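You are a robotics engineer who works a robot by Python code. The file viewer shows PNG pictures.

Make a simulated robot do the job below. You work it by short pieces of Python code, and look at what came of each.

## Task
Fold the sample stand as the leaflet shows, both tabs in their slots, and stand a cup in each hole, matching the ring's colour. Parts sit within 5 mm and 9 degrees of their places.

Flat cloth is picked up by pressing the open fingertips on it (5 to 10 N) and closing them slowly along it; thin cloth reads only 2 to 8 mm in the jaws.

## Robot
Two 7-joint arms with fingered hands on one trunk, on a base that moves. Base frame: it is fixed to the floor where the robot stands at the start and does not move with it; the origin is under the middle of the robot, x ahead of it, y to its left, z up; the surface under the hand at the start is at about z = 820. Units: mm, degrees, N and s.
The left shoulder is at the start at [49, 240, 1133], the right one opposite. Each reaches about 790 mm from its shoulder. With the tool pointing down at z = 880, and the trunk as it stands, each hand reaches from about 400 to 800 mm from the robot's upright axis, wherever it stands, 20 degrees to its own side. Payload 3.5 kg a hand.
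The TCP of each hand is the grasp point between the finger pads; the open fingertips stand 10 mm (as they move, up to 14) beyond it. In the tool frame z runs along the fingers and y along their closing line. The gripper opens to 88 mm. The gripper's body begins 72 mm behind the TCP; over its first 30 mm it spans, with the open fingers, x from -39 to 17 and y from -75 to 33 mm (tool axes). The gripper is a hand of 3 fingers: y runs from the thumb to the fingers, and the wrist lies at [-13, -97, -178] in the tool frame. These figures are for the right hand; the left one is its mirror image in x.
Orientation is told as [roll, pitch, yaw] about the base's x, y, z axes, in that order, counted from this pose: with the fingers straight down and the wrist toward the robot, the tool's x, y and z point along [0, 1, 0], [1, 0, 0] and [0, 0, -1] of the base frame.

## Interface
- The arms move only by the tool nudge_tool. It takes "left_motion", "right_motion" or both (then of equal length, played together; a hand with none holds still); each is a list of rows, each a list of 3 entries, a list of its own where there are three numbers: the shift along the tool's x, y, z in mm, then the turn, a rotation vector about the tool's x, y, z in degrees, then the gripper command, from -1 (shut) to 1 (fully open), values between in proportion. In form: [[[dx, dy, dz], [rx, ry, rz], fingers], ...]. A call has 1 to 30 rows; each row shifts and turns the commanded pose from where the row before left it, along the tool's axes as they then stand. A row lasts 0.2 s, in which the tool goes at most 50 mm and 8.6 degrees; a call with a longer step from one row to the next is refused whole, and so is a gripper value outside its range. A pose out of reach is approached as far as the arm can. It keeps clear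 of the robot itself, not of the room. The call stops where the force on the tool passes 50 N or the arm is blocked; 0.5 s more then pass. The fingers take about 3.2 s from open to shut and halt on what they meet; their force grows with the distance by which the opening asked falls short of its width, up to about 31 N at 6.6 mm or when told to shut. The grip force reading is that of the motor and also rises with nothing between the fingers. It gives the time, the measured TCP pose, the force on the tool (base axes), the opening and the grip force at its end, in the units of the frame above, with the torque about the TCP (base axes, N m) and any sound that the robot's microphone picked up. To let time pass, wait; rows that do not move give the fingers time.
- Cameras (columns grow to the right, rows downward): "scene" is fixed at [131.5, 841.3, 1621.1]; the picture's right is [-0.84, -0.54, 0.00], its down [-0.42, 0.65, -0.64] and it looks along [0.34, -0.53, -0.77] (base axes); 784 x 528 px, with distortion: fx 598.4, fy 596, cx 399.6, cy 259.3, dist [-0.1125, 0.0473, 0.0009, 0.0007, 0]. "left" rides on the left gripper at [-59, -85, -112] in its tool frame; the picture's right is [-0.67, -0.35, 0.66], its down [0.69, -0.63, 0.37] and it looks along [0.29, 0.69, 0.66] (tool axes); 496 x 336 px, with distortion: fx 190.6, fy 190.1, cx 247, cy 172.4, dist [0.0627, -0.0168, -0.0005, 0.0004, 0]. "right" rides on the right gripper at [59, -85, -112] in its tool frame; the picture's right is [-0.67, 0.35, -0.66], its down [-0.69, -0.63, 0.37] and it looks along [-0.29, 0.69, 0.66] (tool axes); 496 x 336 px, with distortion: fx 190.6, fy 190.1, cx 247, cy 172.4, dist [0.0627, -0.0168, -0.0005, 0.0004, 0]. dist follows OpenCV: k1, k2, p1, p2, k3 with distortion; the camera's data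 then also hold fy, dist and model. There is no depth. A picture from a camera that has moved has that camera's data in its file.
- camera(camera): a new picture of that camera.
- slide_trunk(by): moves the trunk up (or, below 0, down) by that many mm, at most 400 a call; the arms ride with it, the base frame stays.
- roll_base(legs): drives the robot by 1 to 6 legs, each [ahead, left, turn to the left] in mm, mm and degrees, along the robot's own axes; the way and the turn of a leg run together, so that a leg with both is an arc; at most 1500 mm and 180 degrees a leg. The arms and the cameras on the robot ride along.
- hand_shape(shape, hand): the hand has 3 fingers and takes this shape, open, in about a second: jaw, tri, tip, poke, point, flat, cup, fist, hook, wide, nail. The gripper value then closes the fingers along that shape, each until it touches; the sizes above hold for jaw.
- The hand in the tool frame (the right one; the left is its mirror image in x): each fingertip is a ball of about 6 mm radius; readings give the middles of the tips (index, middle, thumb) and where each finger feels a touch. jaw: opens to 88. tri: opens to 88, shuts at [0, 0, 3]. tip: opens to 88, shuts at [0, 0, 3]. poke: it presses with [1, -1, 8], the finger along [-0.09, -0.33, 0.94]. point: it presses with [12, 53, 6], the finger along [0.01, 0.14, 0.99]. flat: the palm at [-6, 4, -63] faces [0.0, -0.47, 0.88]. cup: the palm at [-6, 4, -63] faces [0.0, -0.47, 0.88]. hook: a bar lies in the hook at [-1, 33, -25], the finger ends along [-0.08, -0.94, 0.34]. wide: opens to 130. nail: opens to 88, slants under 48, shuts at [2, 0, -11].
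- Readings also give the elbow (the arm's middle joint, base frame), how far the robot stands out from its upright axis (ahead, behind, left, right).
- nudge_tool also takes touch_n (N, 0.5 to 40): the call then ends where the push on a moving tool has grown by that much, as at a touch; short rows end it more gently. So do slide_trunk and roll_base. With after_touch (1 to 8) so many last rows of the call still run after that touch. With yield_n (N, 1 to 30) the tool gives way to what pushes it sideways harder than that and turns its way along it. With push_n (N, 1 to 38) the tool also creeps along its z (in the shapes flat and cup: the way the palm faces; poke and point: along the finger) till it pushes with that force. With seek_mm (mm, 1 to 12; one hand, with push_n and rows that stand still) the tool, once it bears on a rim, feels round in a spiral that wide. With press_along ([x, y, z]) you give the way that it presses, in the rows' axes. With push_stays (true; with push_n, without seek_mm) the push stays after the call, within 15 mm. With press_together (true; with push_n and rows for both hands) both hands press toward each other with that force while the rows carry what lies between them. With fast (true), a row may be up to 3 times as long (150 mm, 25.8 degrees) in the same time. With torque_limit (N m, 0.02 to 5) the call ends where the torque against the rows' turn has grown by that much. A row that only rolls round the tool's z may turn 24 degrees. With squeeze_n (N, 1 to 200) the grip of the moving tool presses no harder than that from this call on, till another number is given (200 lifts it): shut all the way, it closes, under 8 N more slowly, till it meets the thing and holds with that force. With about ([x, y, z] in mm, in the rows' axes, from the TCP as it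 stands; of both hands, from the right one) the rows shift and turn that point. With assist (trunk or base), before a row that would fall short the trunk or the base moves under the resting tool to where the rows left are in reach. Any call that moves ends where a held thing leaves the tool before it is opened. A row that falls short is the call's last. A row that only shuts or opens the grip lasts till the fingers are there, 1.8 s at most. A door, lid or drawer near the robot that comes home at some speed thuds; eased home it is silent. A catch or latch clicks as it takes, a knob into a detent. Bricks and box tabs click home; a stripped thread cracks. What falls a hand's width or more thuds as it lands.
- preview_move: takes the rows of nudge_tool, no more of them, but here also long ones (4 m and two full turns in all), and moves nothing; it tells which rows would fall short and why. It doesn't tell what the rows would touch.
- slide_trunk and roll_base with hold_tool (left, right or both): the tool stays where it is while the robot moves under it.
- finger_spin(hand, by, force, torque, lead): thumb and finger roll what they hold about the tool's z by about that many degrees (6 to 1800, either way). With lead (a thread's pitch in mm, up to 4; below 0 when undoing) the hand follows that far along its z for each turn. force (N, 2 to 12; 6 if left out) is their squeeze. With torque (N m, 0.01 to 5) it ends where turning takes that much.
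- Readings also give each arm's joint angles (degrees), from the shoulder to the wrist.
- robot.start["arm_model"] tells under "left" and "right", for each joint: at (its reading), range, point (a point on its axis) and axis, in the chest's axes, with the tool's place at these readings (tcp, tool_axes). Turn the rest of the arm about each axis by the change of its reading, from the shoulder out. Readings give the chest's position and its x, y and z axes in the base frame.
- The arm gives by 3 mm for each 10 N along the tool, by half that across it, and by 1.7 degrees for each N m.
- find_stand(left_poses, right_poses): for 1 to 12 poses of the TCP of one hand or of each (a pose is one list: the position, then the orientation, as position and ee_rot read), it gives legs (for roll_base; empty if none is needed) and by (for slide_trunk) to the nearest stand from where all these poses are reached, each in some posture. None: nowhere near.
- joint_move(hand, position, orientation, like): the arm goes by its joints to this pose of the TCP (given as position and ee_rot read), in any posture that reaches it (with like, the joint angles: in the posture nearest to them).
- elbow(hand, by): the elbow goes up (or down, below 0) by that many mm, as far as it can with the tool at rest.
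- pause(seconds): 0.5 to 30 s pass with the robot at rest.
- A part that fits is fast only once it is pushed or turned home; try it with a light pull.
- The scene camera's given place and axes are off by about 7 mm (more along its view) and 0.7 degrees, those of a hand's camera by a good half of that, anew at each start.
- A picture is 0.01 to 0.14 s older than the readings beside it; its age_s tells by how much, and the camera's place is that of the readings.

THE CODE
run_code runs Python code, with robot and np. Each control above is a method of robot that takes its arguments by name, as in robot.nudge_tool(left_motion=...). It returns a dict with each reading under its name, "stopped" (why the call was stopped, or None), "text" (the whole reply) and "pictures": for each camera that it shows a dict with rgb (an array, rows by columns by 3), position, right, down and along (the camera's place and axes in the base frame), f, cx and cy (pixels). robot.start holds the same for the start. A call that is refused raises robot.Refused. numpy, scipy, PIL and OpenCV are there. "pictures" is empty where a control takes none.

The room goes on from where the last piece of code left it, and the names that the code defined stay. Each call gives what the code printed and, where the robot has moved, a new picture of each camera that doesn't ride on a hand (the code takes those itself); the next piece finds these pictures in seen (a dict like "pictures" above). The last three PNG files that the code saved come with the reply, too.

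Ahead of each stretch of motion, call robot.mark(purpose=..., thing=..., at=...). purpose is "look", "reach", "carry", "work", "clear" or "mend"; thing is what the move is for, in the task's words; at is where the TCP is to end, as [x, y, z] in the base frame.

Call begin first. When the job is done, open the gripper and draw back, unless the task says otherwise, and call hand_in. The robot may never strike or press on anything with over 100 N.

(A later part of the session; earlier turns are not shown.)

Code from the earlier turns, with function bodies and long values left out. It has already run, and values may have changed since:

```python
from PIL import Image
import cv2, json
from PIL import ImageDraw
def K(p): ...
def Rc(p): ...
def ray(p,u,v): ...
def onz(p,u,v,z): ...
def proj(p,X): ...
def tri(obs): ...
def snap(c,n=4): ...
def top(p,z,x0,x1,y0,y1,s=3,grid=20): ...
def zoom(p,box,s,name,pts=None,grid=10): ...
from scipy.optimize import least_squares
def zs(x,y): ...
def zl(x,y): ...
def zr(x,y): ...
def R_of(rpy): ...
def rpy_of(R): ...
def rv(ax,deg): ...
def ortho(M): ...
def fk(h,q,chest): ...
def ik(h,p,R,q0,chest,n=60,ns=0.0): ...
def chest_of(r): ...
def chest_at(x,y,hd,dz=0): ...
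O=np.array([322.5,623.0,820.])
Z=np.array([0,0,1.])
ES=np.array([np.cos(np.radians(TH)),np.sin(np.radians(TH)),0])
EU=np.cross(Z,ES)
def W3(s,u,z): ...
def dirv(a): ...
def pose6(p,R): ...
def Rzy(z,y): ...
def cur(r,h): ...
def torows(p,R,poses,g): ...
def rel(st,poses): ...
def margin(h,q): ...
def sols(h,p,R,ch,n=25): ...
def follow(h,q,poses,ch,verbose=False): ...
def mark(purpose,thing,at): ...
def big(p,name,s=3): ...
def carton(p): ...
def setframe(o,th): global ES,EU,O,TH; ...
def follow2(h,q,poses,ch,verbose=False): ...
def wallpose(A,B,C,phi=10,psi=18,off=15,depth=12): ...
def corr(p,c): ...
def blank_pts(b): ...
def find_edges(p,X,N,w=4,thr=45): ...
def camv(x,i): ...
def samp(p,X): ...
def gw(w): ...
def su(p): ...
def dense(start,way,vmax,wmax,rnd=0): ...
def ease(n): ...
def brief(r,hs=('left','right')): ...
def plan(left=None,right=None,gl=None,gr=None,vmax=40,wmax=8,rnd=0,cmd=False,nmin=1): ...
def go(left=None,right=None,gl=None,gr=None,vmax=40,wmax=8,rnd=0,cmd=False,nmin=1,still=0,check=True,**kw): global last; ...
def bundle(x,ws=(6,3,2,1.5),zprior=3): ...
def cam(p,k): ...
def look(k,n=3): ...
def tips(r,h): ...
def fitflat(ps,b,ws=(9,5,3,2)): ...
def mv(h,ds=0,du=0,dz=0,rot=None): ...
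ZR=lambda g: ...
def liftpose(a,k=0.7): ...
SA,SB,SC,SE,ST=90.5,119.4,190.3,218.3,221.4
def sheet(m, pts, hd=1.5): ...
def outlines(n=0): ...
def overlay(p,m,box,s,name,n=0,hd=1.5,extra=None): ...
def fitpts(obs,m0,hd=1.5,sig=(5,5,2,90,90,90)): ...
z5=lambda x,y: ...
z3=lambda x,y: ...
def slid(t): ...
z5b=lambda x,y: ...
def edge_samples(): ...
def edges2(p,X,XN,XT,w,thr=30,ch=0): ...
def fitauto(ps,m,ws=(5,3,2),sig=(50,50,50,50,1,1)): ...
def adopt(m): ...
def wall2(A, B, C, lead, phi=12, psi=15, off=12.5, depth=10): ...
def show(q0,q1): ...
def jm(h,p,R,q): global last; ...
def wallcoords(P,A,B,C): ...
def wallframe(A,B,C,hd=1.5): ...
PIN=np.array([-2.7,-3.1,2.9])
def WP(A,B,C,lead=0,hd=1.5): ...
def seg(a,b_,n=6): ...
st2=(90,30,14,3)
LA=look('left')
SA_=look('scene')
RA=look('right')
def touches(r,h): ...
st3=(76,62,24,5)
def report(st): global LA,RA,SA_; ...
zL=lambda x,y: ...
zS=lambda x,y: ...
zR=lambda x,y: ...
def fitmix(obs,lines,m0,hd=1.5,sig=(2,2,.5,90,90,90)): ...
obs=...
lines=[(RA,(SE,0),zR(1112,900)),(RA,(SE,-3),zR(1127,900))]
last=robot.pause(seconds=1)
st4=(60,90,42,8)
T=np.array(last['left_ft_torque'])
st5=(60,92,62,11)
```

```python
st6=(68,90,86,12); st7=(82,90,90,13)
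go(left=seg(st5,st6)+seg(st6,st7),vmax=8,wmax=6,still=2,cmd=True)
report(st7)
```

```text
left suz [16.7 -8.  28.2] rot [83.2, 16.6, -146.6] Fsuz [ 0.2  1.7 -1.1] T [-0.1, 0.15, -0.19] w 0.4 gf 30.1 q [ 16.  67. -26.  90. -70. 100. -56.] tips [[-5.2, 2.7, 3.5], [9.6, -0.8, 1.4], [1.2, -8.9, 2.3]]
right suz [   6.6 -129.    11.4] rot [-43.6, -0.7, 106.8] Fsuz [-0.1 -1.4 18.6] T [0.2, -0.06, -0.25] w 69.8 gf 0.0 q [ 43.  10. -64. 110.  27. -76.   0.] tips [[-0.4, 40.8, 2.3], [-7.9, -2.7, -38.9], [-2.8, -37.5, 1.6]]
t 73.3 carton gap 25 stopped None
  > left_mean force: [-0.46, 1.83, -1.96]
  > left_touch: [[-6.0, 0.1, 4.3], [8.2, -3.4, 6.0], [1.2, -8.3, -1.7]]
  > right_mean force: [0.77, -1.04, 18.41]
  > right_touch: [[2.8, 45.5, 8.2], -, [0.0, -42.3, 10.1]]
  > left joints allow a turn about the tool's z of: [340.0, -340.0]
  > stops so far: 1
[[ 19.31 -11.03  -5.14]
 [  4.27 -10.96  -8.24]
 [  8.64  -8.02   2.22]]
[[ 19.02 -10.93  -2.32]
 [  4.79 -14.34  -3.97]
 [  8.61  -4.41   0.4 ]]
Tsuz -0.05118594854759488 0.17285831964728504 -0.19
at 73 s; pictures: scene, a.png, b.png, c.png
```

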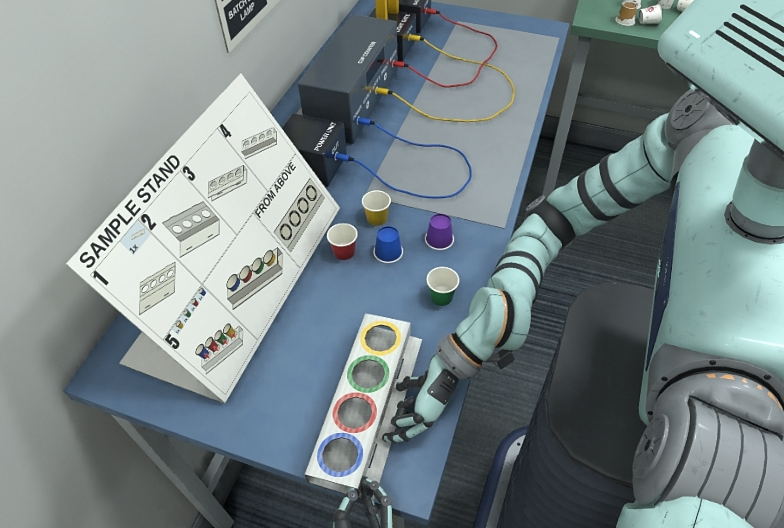

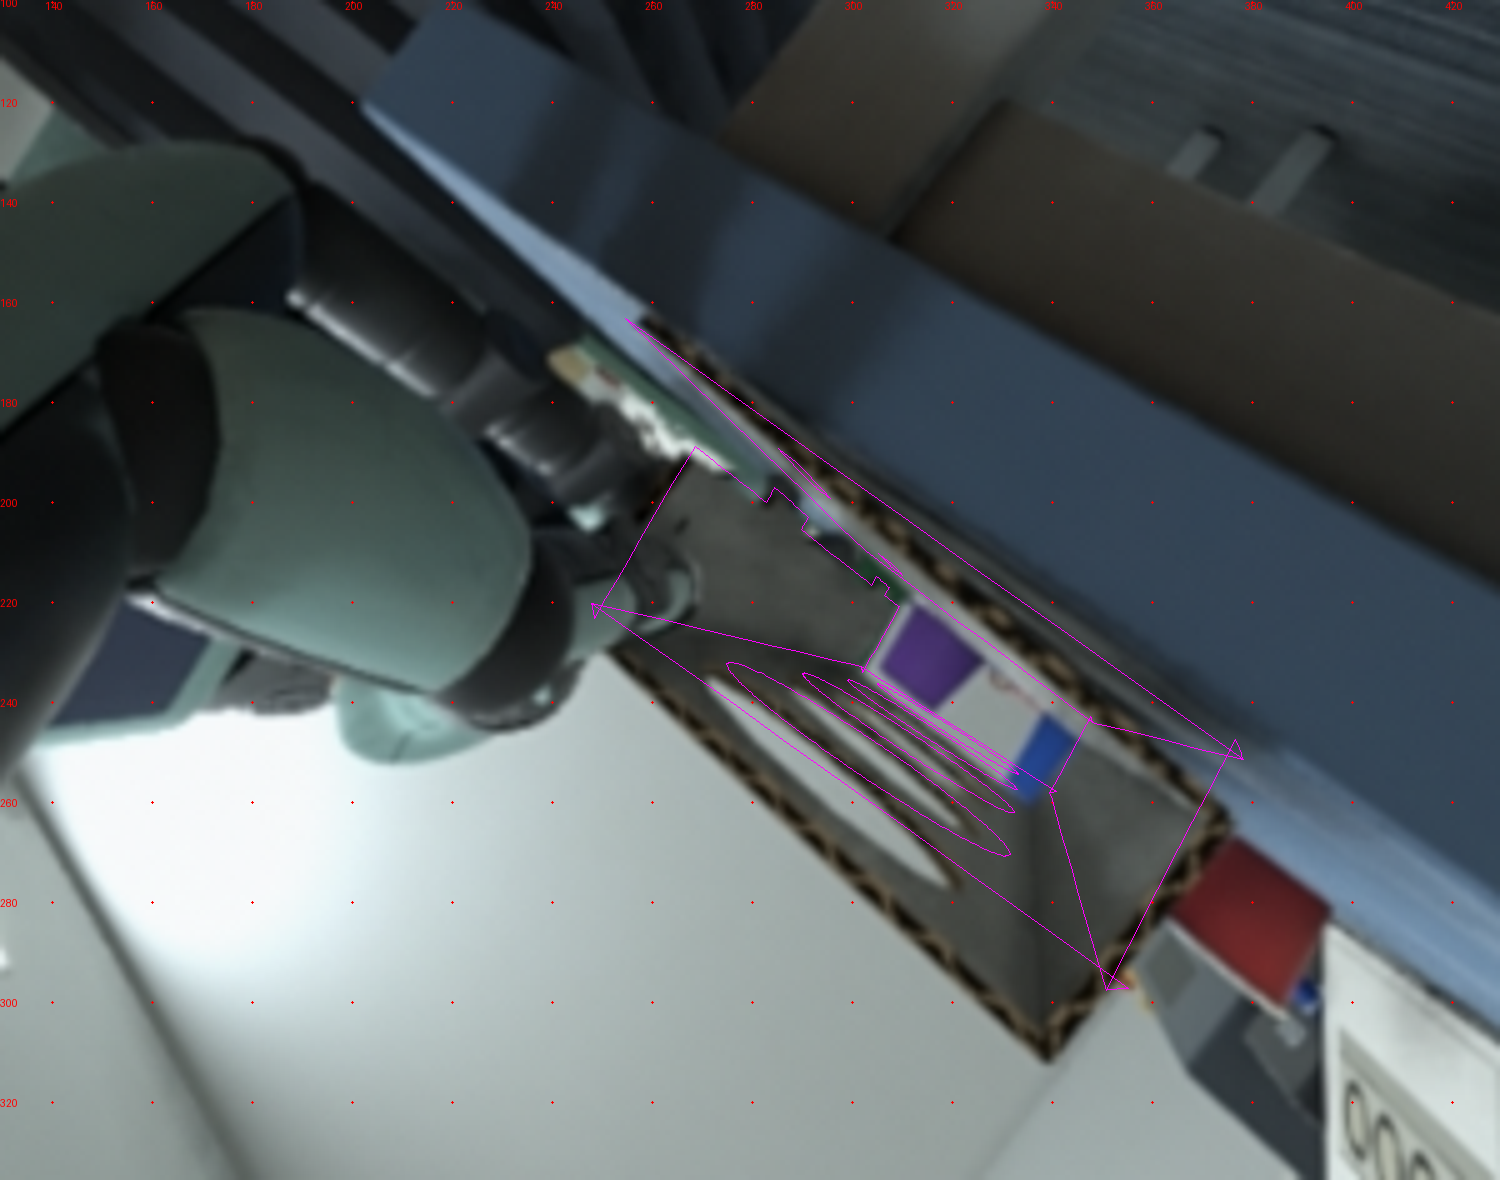

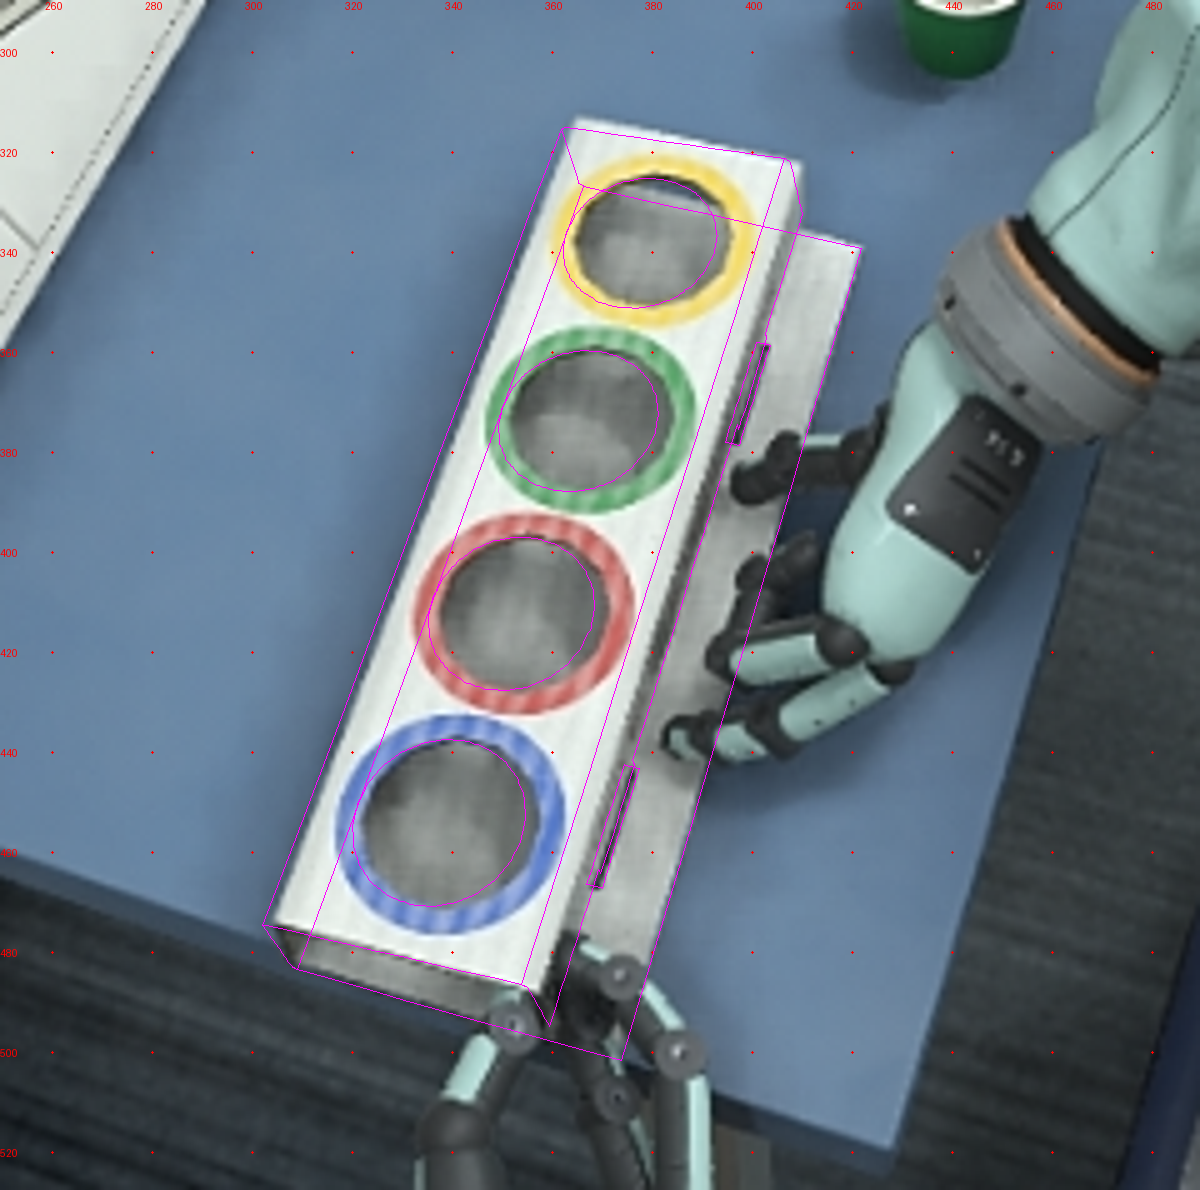

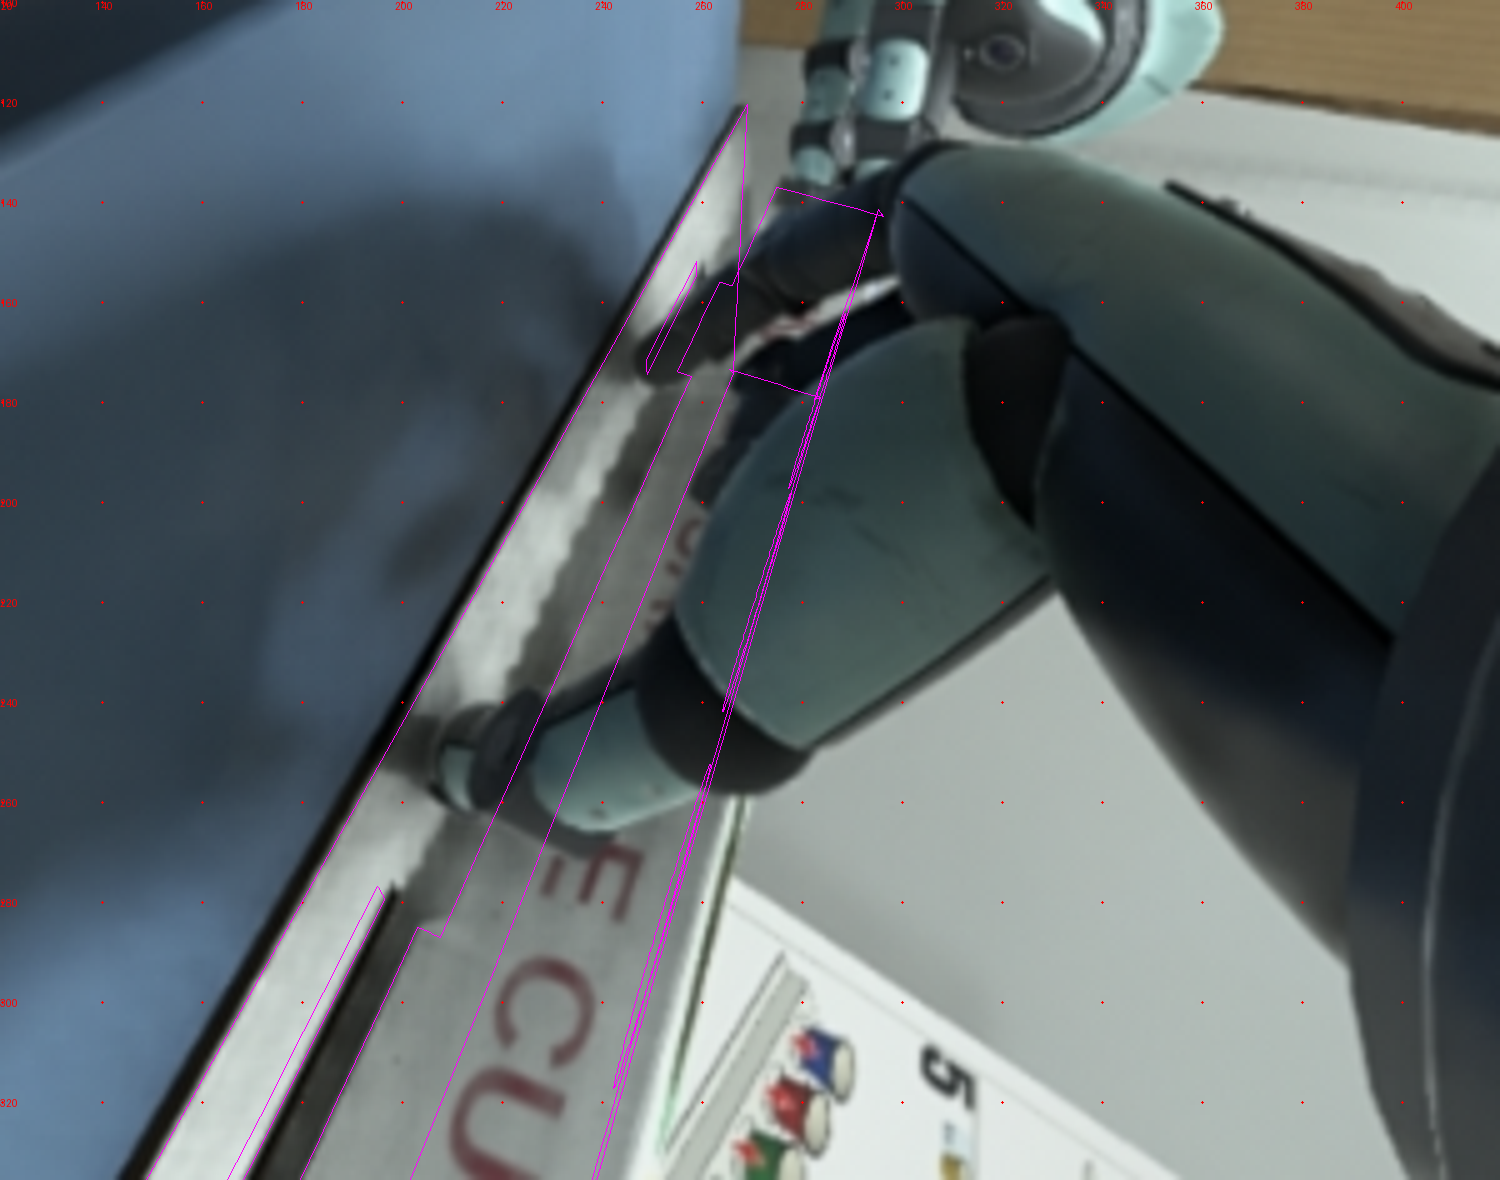

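```python
def plane(p,u,s0=-15,s1=105,z0=-10,z1=60,k=12,gam=.55):
    ss=np.arange(s0,s1,1/k); zz=np.arange(z1,z0,-1/k); Zz,Ss=np.meshgrid(zz,ss,indexing='ij')
    uv=proj(p,O+Ss[...,None]*ES+u*EU+Zz[...,None]*Z).astype(np.float32)
    a=cv2.remap(p['rgb'],uv[...,0],uv[...,1],cv2.INTER_CUBIC); im=Image.fromarray((255*np.clip(a/190.,0,1)**gam).astype(np.uint8)); d=ImageDraw.Draw(im)
    for s in range(s0,s1,5):
        if s%10==0: d.text(((s-s0)*k-4,2),str(s),fill=(255,0,0))
        for z in range(z0,z1,5): d.ellipse([(s-s0)*k-1,(z1-z)*k-1,(s-s0)*k+1,(z1-z)*k+1],fill=(255,0,0))
    for z in range(z0,z1,10): d.text((2,(z1-z)*k-5),str(z),fill=(255,0,0))
    return im
def enh(p,hi=150,gam=.8):
    q=dict(p); q['rgb']=(255*np.clip(p['rgb']/hi,0,1)**gam).astype(np.uint8); return q
LA=look('left',10); RA=look('right',10); SA_=look('scene',6)
plane(LA,1).save('a.png'); zoom(enh(LA),(245,160,325,240),16,'b.png'); zoom(enh(RA,190,1),(150,245,260,336),12,'c.png')
print(su(LA['position']),su(RA['position']))
```

```text
[ 72.73 127.47  12.96] [-111.83 -214.03   53.65]
at 73 s; pictures: a.png, b.png, c.png
```

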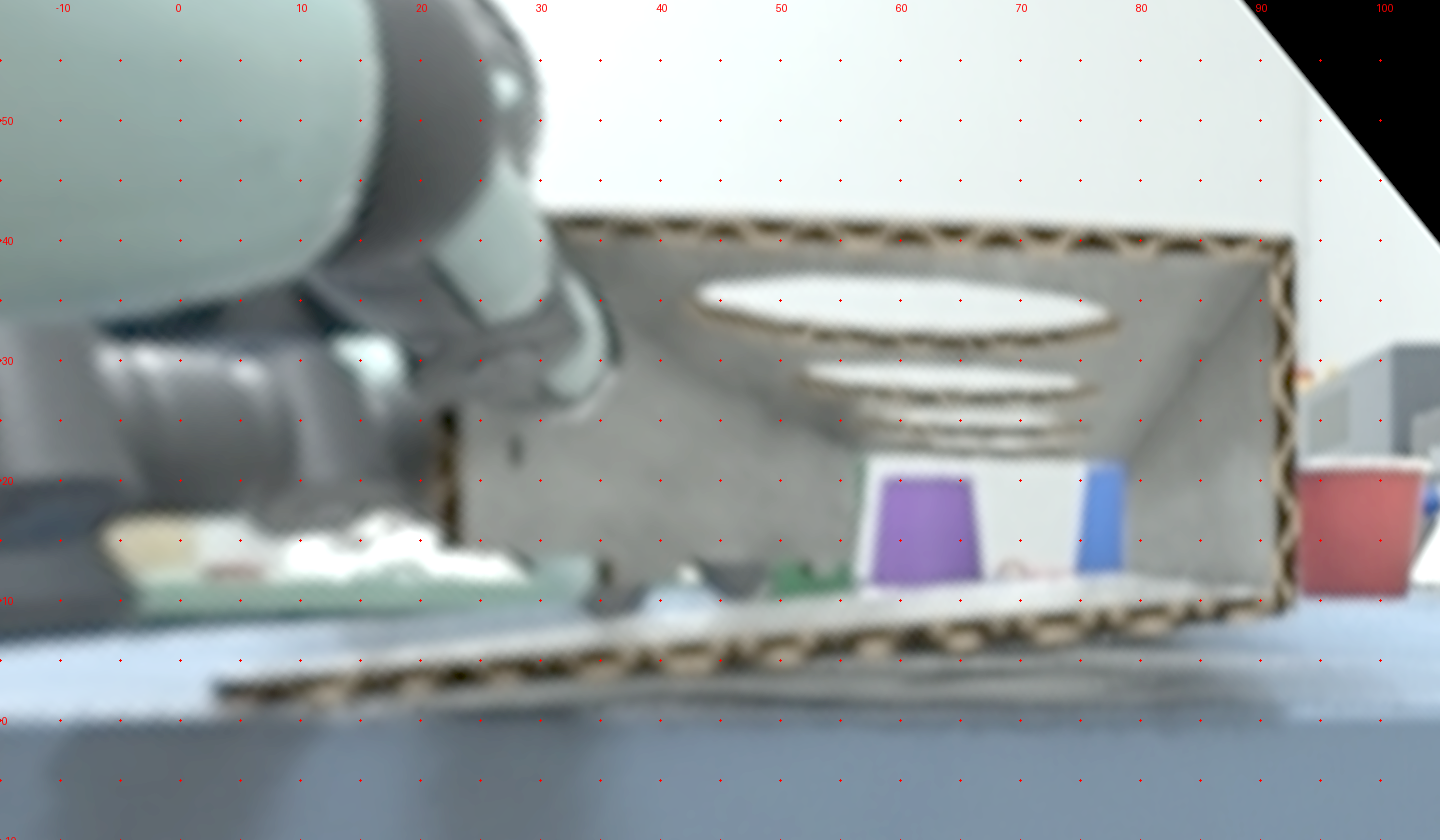

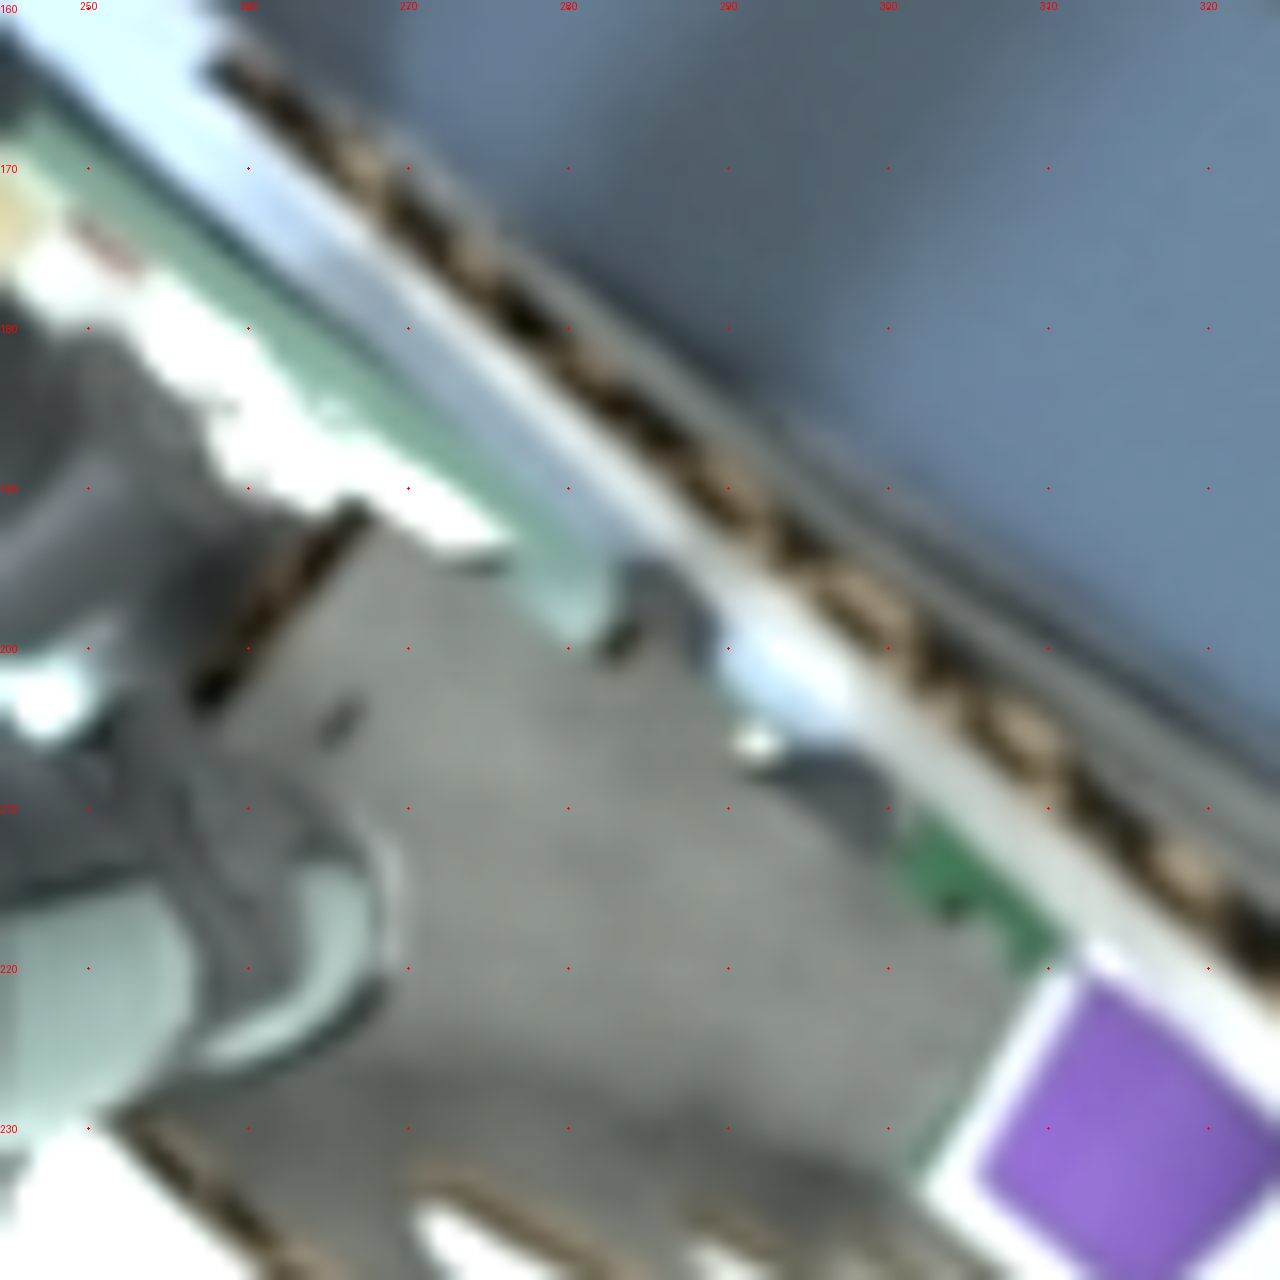

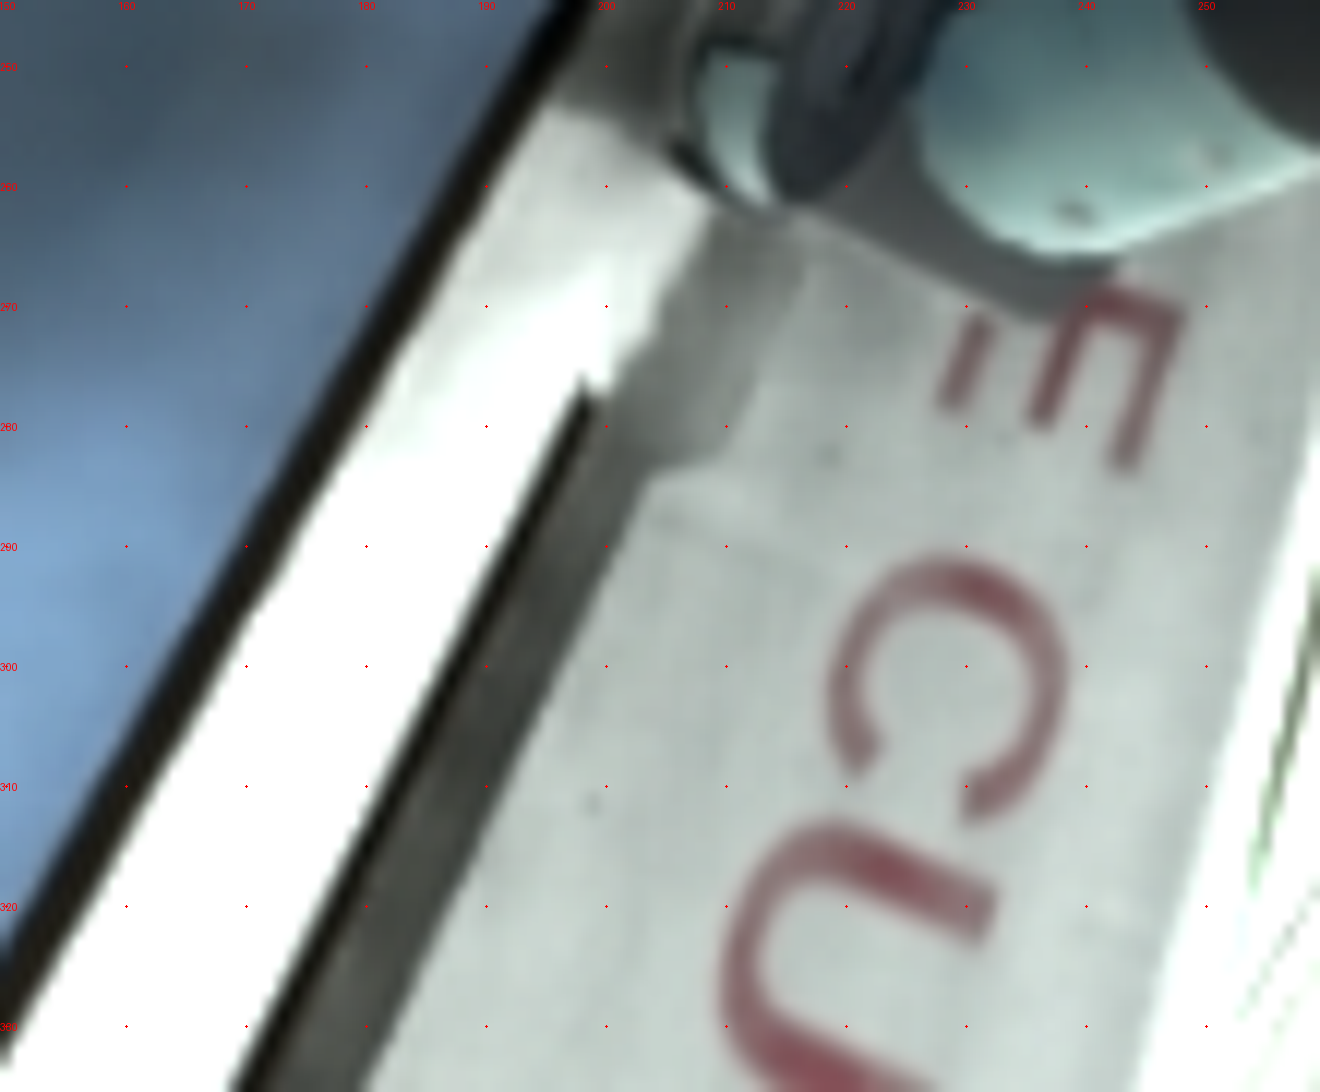

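```python
go(left=[mv('left',ds=.4,dz=-7)],vmax=2,still=2)
LA=look('left',6); RA=look('right',6)
plane(LA,1).save('a.png'); zoom(enh(RA,190,1),(150,245,260,336),12,'c.png')
```

```text
left suz [16.2 -8.5 21.2] rot [83.2, 16.6, -146.6] Fsuz [-0.1  1.6 -2.4] T [-0.09, 0.15, -0.23] w 0.4 gf 30.7 q [ 17.  66. -26.  89. -70. 101. -57.] tips [[-5.2, 2.7, 3.5], [9.9, 0.5, 1.2], [1.2, -8.9, 2.3]]
right suz [   8.6 -129.3    7.3] rot [-43.6, -0.8, 106.9] Fsuz [ 1.2 -1.9 16.2] T [0.28, 0.01, -0.07] w 69.9 gf 0.0 q [ 43.  10. -64. 110.  27. -76.   0.] tips [[-0.4, 40.8, 2.3], [-7.9, -2.7, -38.9], [-2.8, -37.5, 1.6]]
t 75.0 carton gap 26 stopped None
  > left_mean force: [-0.83, 1.98, -1.83]
  > left_touch: [[-6.6, -0.5, 4.1], [8.9, -3.3, 6.4], [0.7, -6.9, -0.8]]
  > right_mean force: [1.29, -1.26, 16.92]
  > right_touch: [[2.8, 45.0, 8.2], -, [0.3, -42.0, 9.6]]
  > left joints allow a turn about the tool's z of: [330.0, -340.0]
  > stops so far: 1
at 75 s; pictures: scene, a.png, c.png
```

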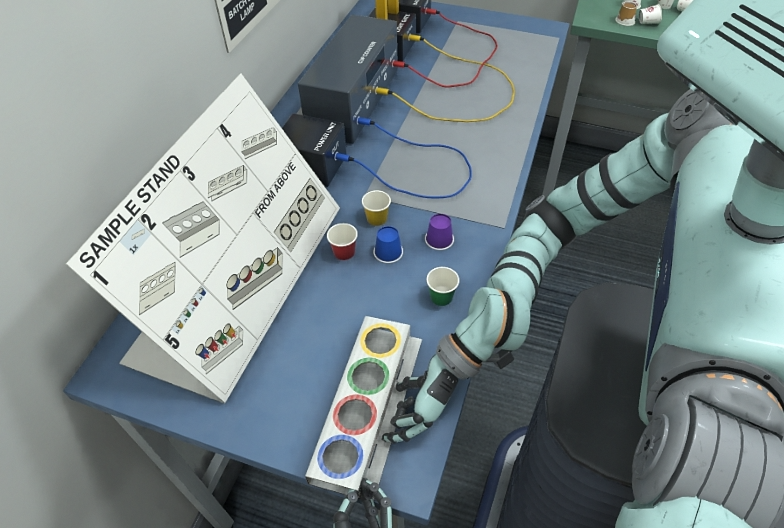

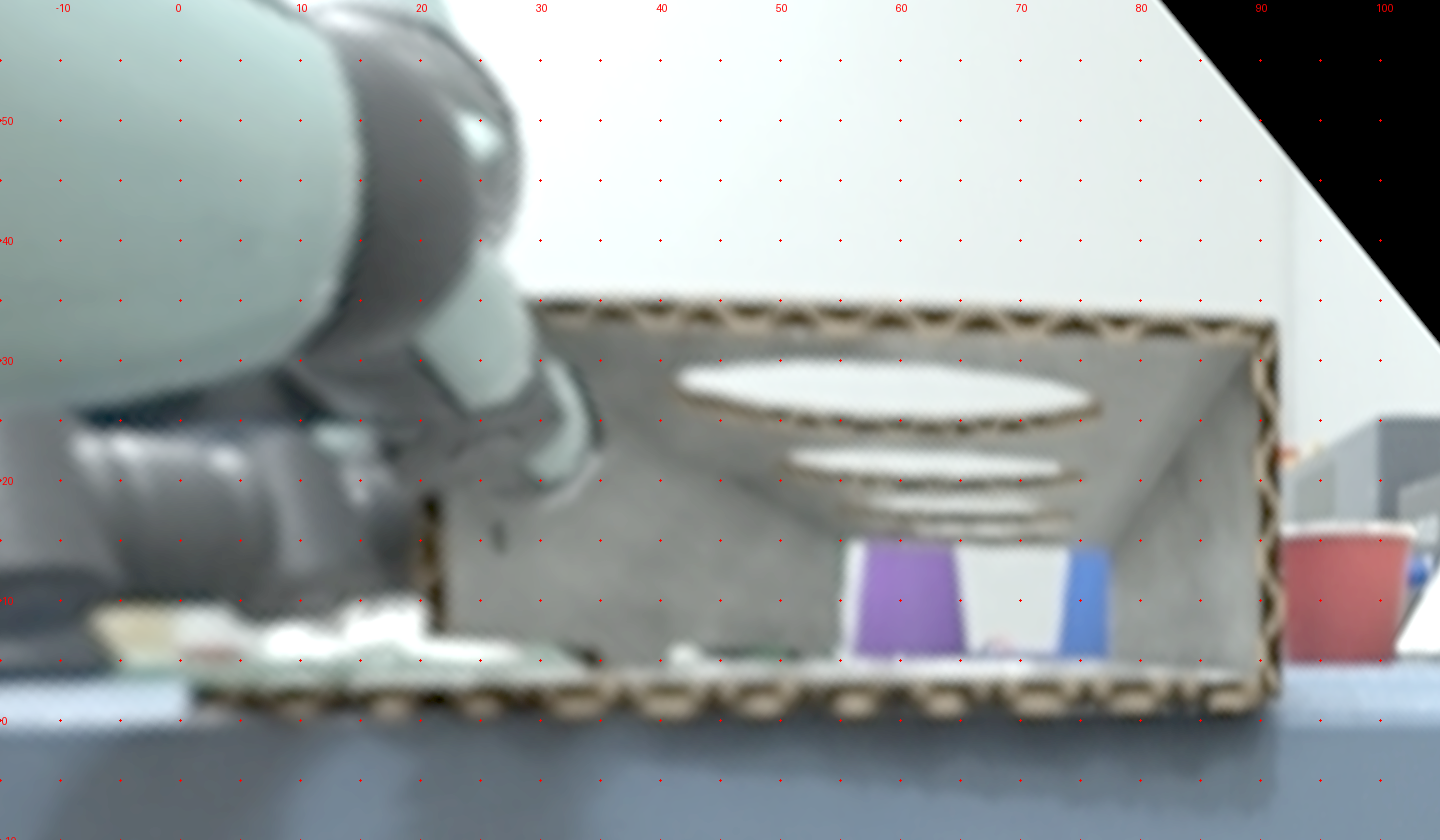

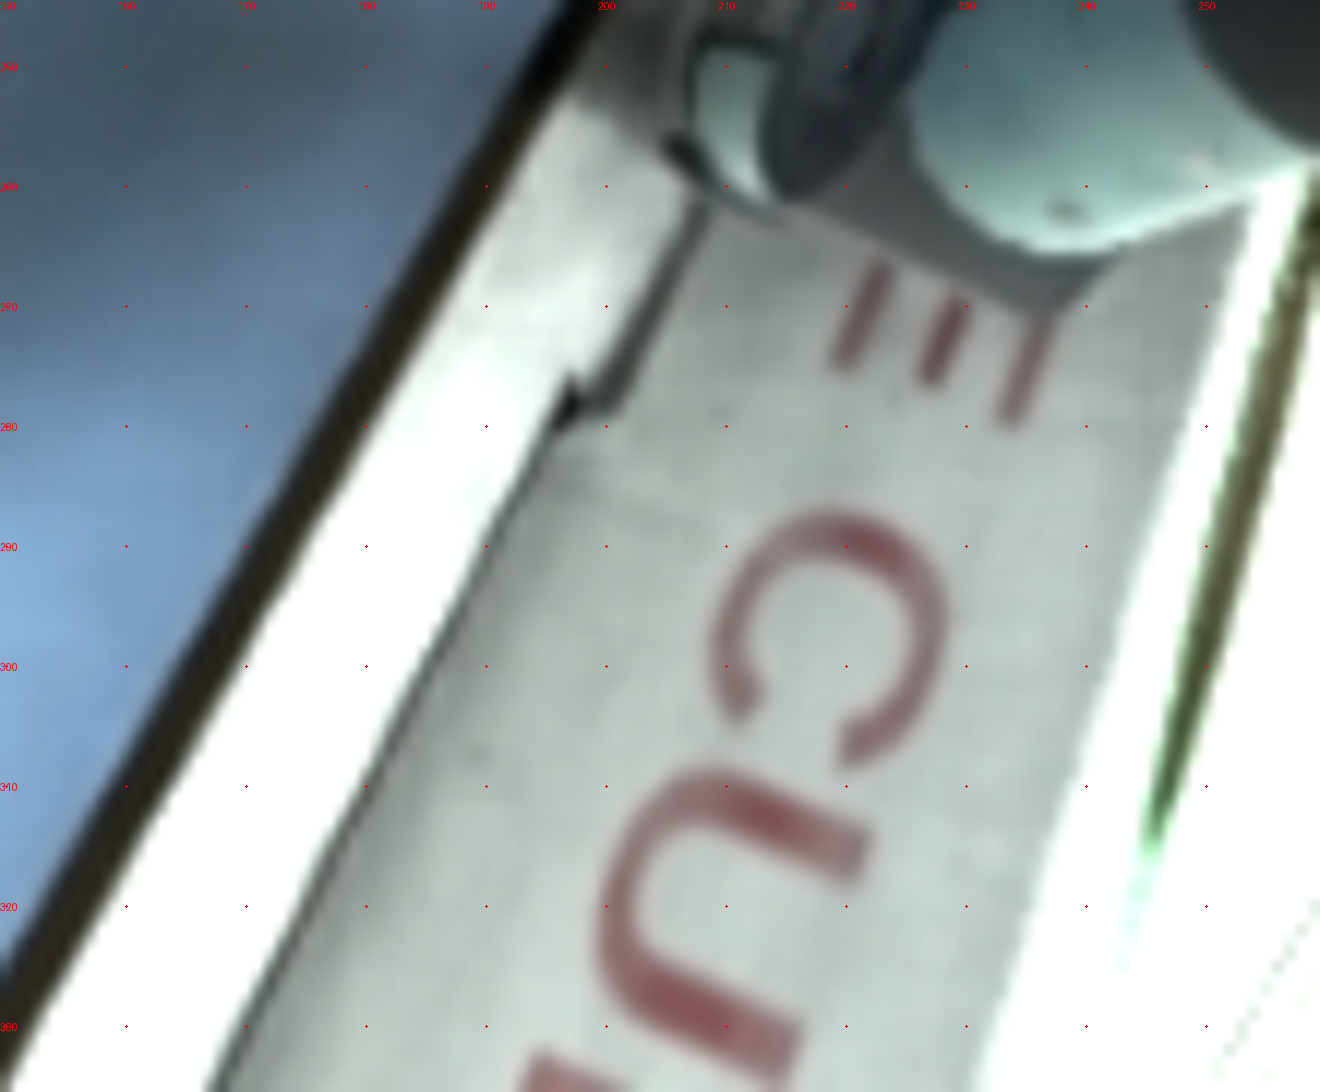

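```python
mark('work','sample stand tabs',mv('left',dz=-4.5)[0])
go(left=[mv('left',ds=.2,dz=-6)],vmax=1.5,still=3)
LA=look('left',6); RA=look('right',6)
plane(LA,1).save('a.png'); zoom(enh(RA,190,1),(150,245,260,336),12,'c.png')
```

```text
left suz [16.  -7.6 18.2] rot [83.2, 16.7, -146.5] Fsuz [-5.9  1.   8. ] T [-0.08, 0.17, -0.2] w 0.4 gf 30.7 q [ 17.  66. -27.  88. -70. 101. -58.] tips [[-5.3, 1.1, 2.4], [5.7, 3.3, 2.8], [3.6, -8.8, 1.0]]
right suz [   8.5 -129.6    7.2] rot [-43.6, -0.8, 106.8] Fsuz [ 3.1 -0.  17. ] T [0.26, -0.02, -0.15] w 70.0 gf 0.0 q [ 43.  10. -64. 110.  27. -75.   0.] tips [[-0.4, 40.8, 2.3], [-7.9, -2.7, -38.9], [-3.1, -35.8, 1.2]]
t 77.1 carton gap 27 stopped None
  > left_mean force: [-5.31, -0.57, 6.92]
  > left_touch: [[-5.6, -0.8, 3.7], [2.8, 0.0, 7.0], [4.1, -6.0, -0.5]]
  > right_mean force: [2.51, -0.06, 16.43]
  > right_touch: [[2.0, 45.2, 7.7], -, [-0.3, -40.7, 9.8]]
  > left joints allow a turn about the tool's z of: [330.0, -340.0]
  > stops so far: 1
at 77 s; pictures: scene, a.png, c.png
```

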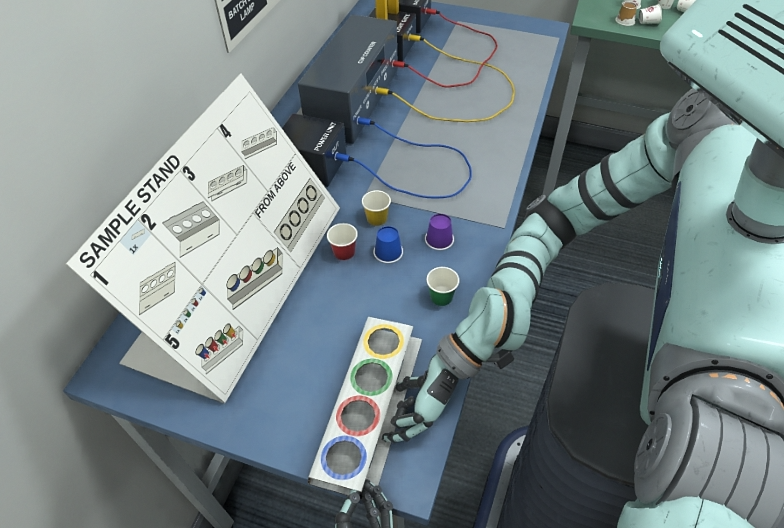

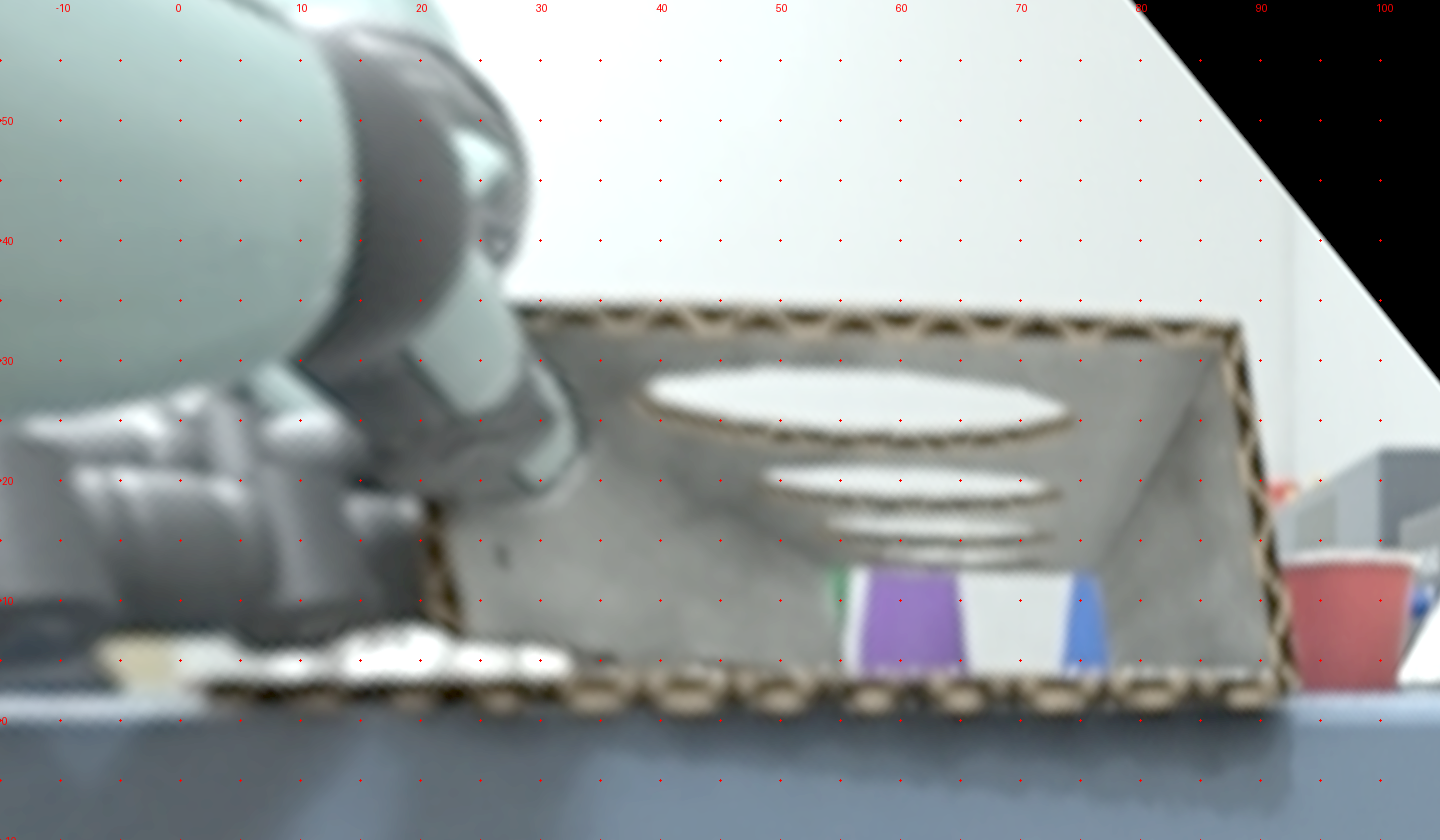

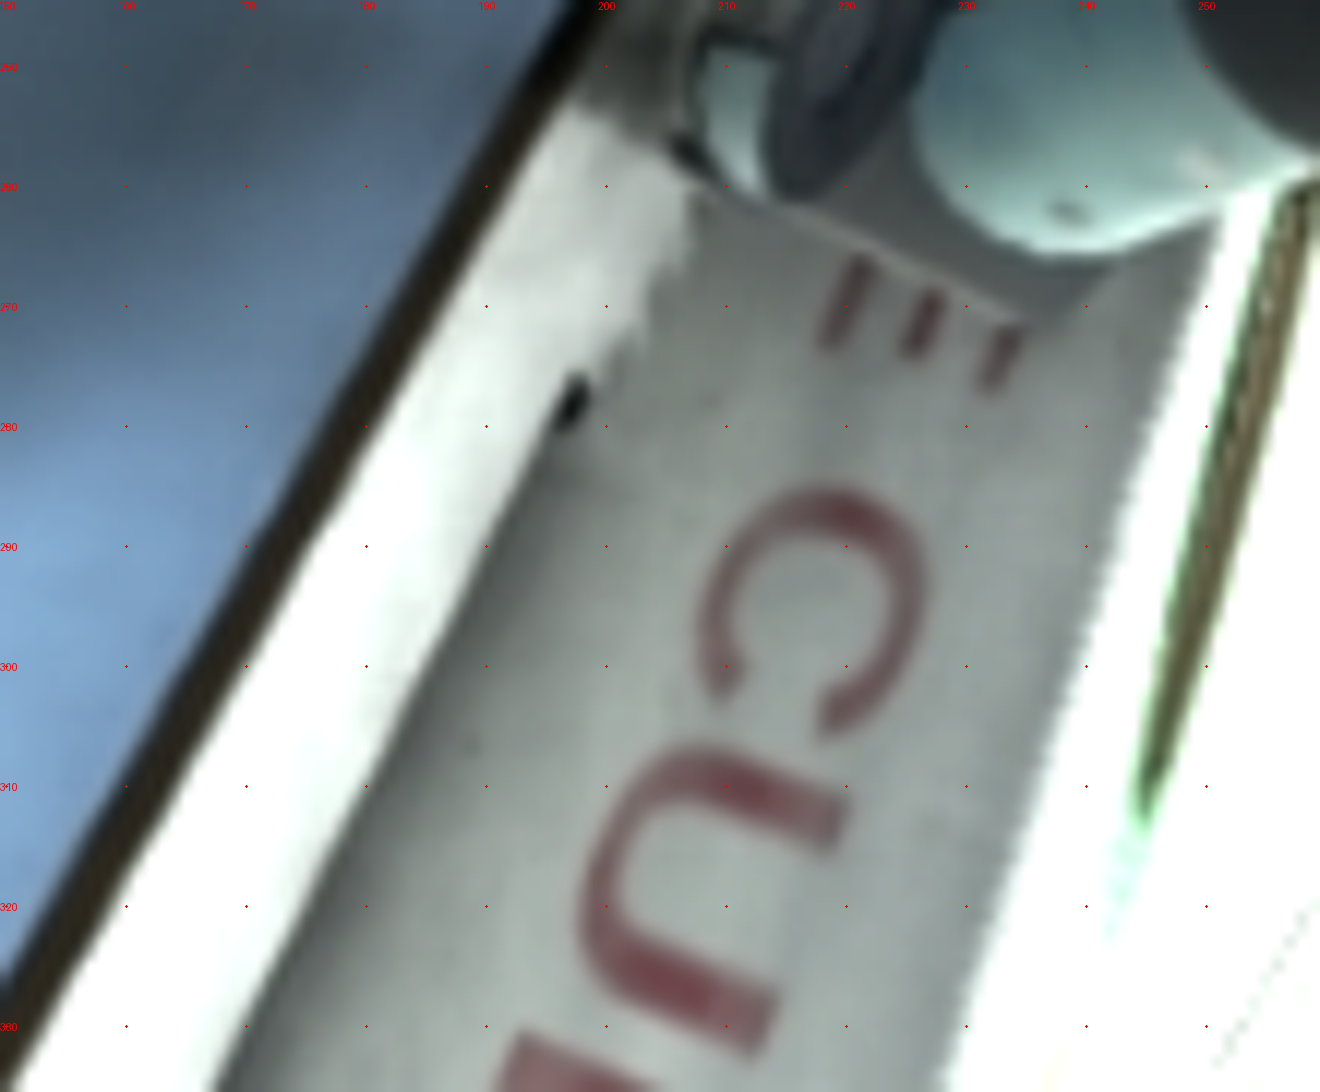

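```python
def tweak(ds=0,dz=0,lead=0,du=0):
    p,R=cur(last,'left'); pin=p+R@PIN; R2_=rv(-EU,lead)@R; return (pin+ds*ES+dz*Z+du*EU-R2_@PIN,R2_)
go(left=[tweak(ds=-.3,lead=-7)],vmax=1.5,wmax=2,still=3)
LA=look('left',6); RA=look('right',6)
plane(LA,1).save('a.png'); zoom(enh(RA,190,1),(150,245,260,336),12,'c.png')
```

```text
left suz [16.5 -8.8 16.7] rot [81.0, 10.2, -147.1] Fsuz [-3.7 -1.5  9.3] T [0.01, 0.1, -0.15] w 0.4 gf 30.9 q [ 19.  65. -29.  86. -70. 104. -54.] tips [[-5.3, 1.1, 2.4], [8.5, 1.4, 3.7], [3.6, -8.3, 1.4]]
right suz [   8.3 -129.4    7.5] rot [-43.6, -0.8, 106.8] Fsuz [ 1.5  0.6 16.3] T [0.12, -0.06, -0.21] w 70.4 gf 0.0 q [ 43.  10. -64. 110.  27. -76.   0.] tips [[0.2, 41.4, 2.9], [-7.9, -2.7, -38.9], [-3.1, -35.8, 1.2]]
t 79.4 carton gap 30 stopped None
  > left_mean force: [-3.95, -1.01, 9.23]
  > left_touch: [[-4.9, -1.9, 4.2], [11.1, -0.9, 5.7], [2.9, -5.5, -1.7]]
  > right_mean force: [2.13, -0.5, 16.58]
  > right_touch: [[1.8, 45.0, 7.8], -, [-0.3, -42.9, 9.3]]
  > left joints allow a turn about the tool's z of: [340.0, -210.0]
  > stops so far: 1
at 79 s; pictures: scene, a.png, c.png
```

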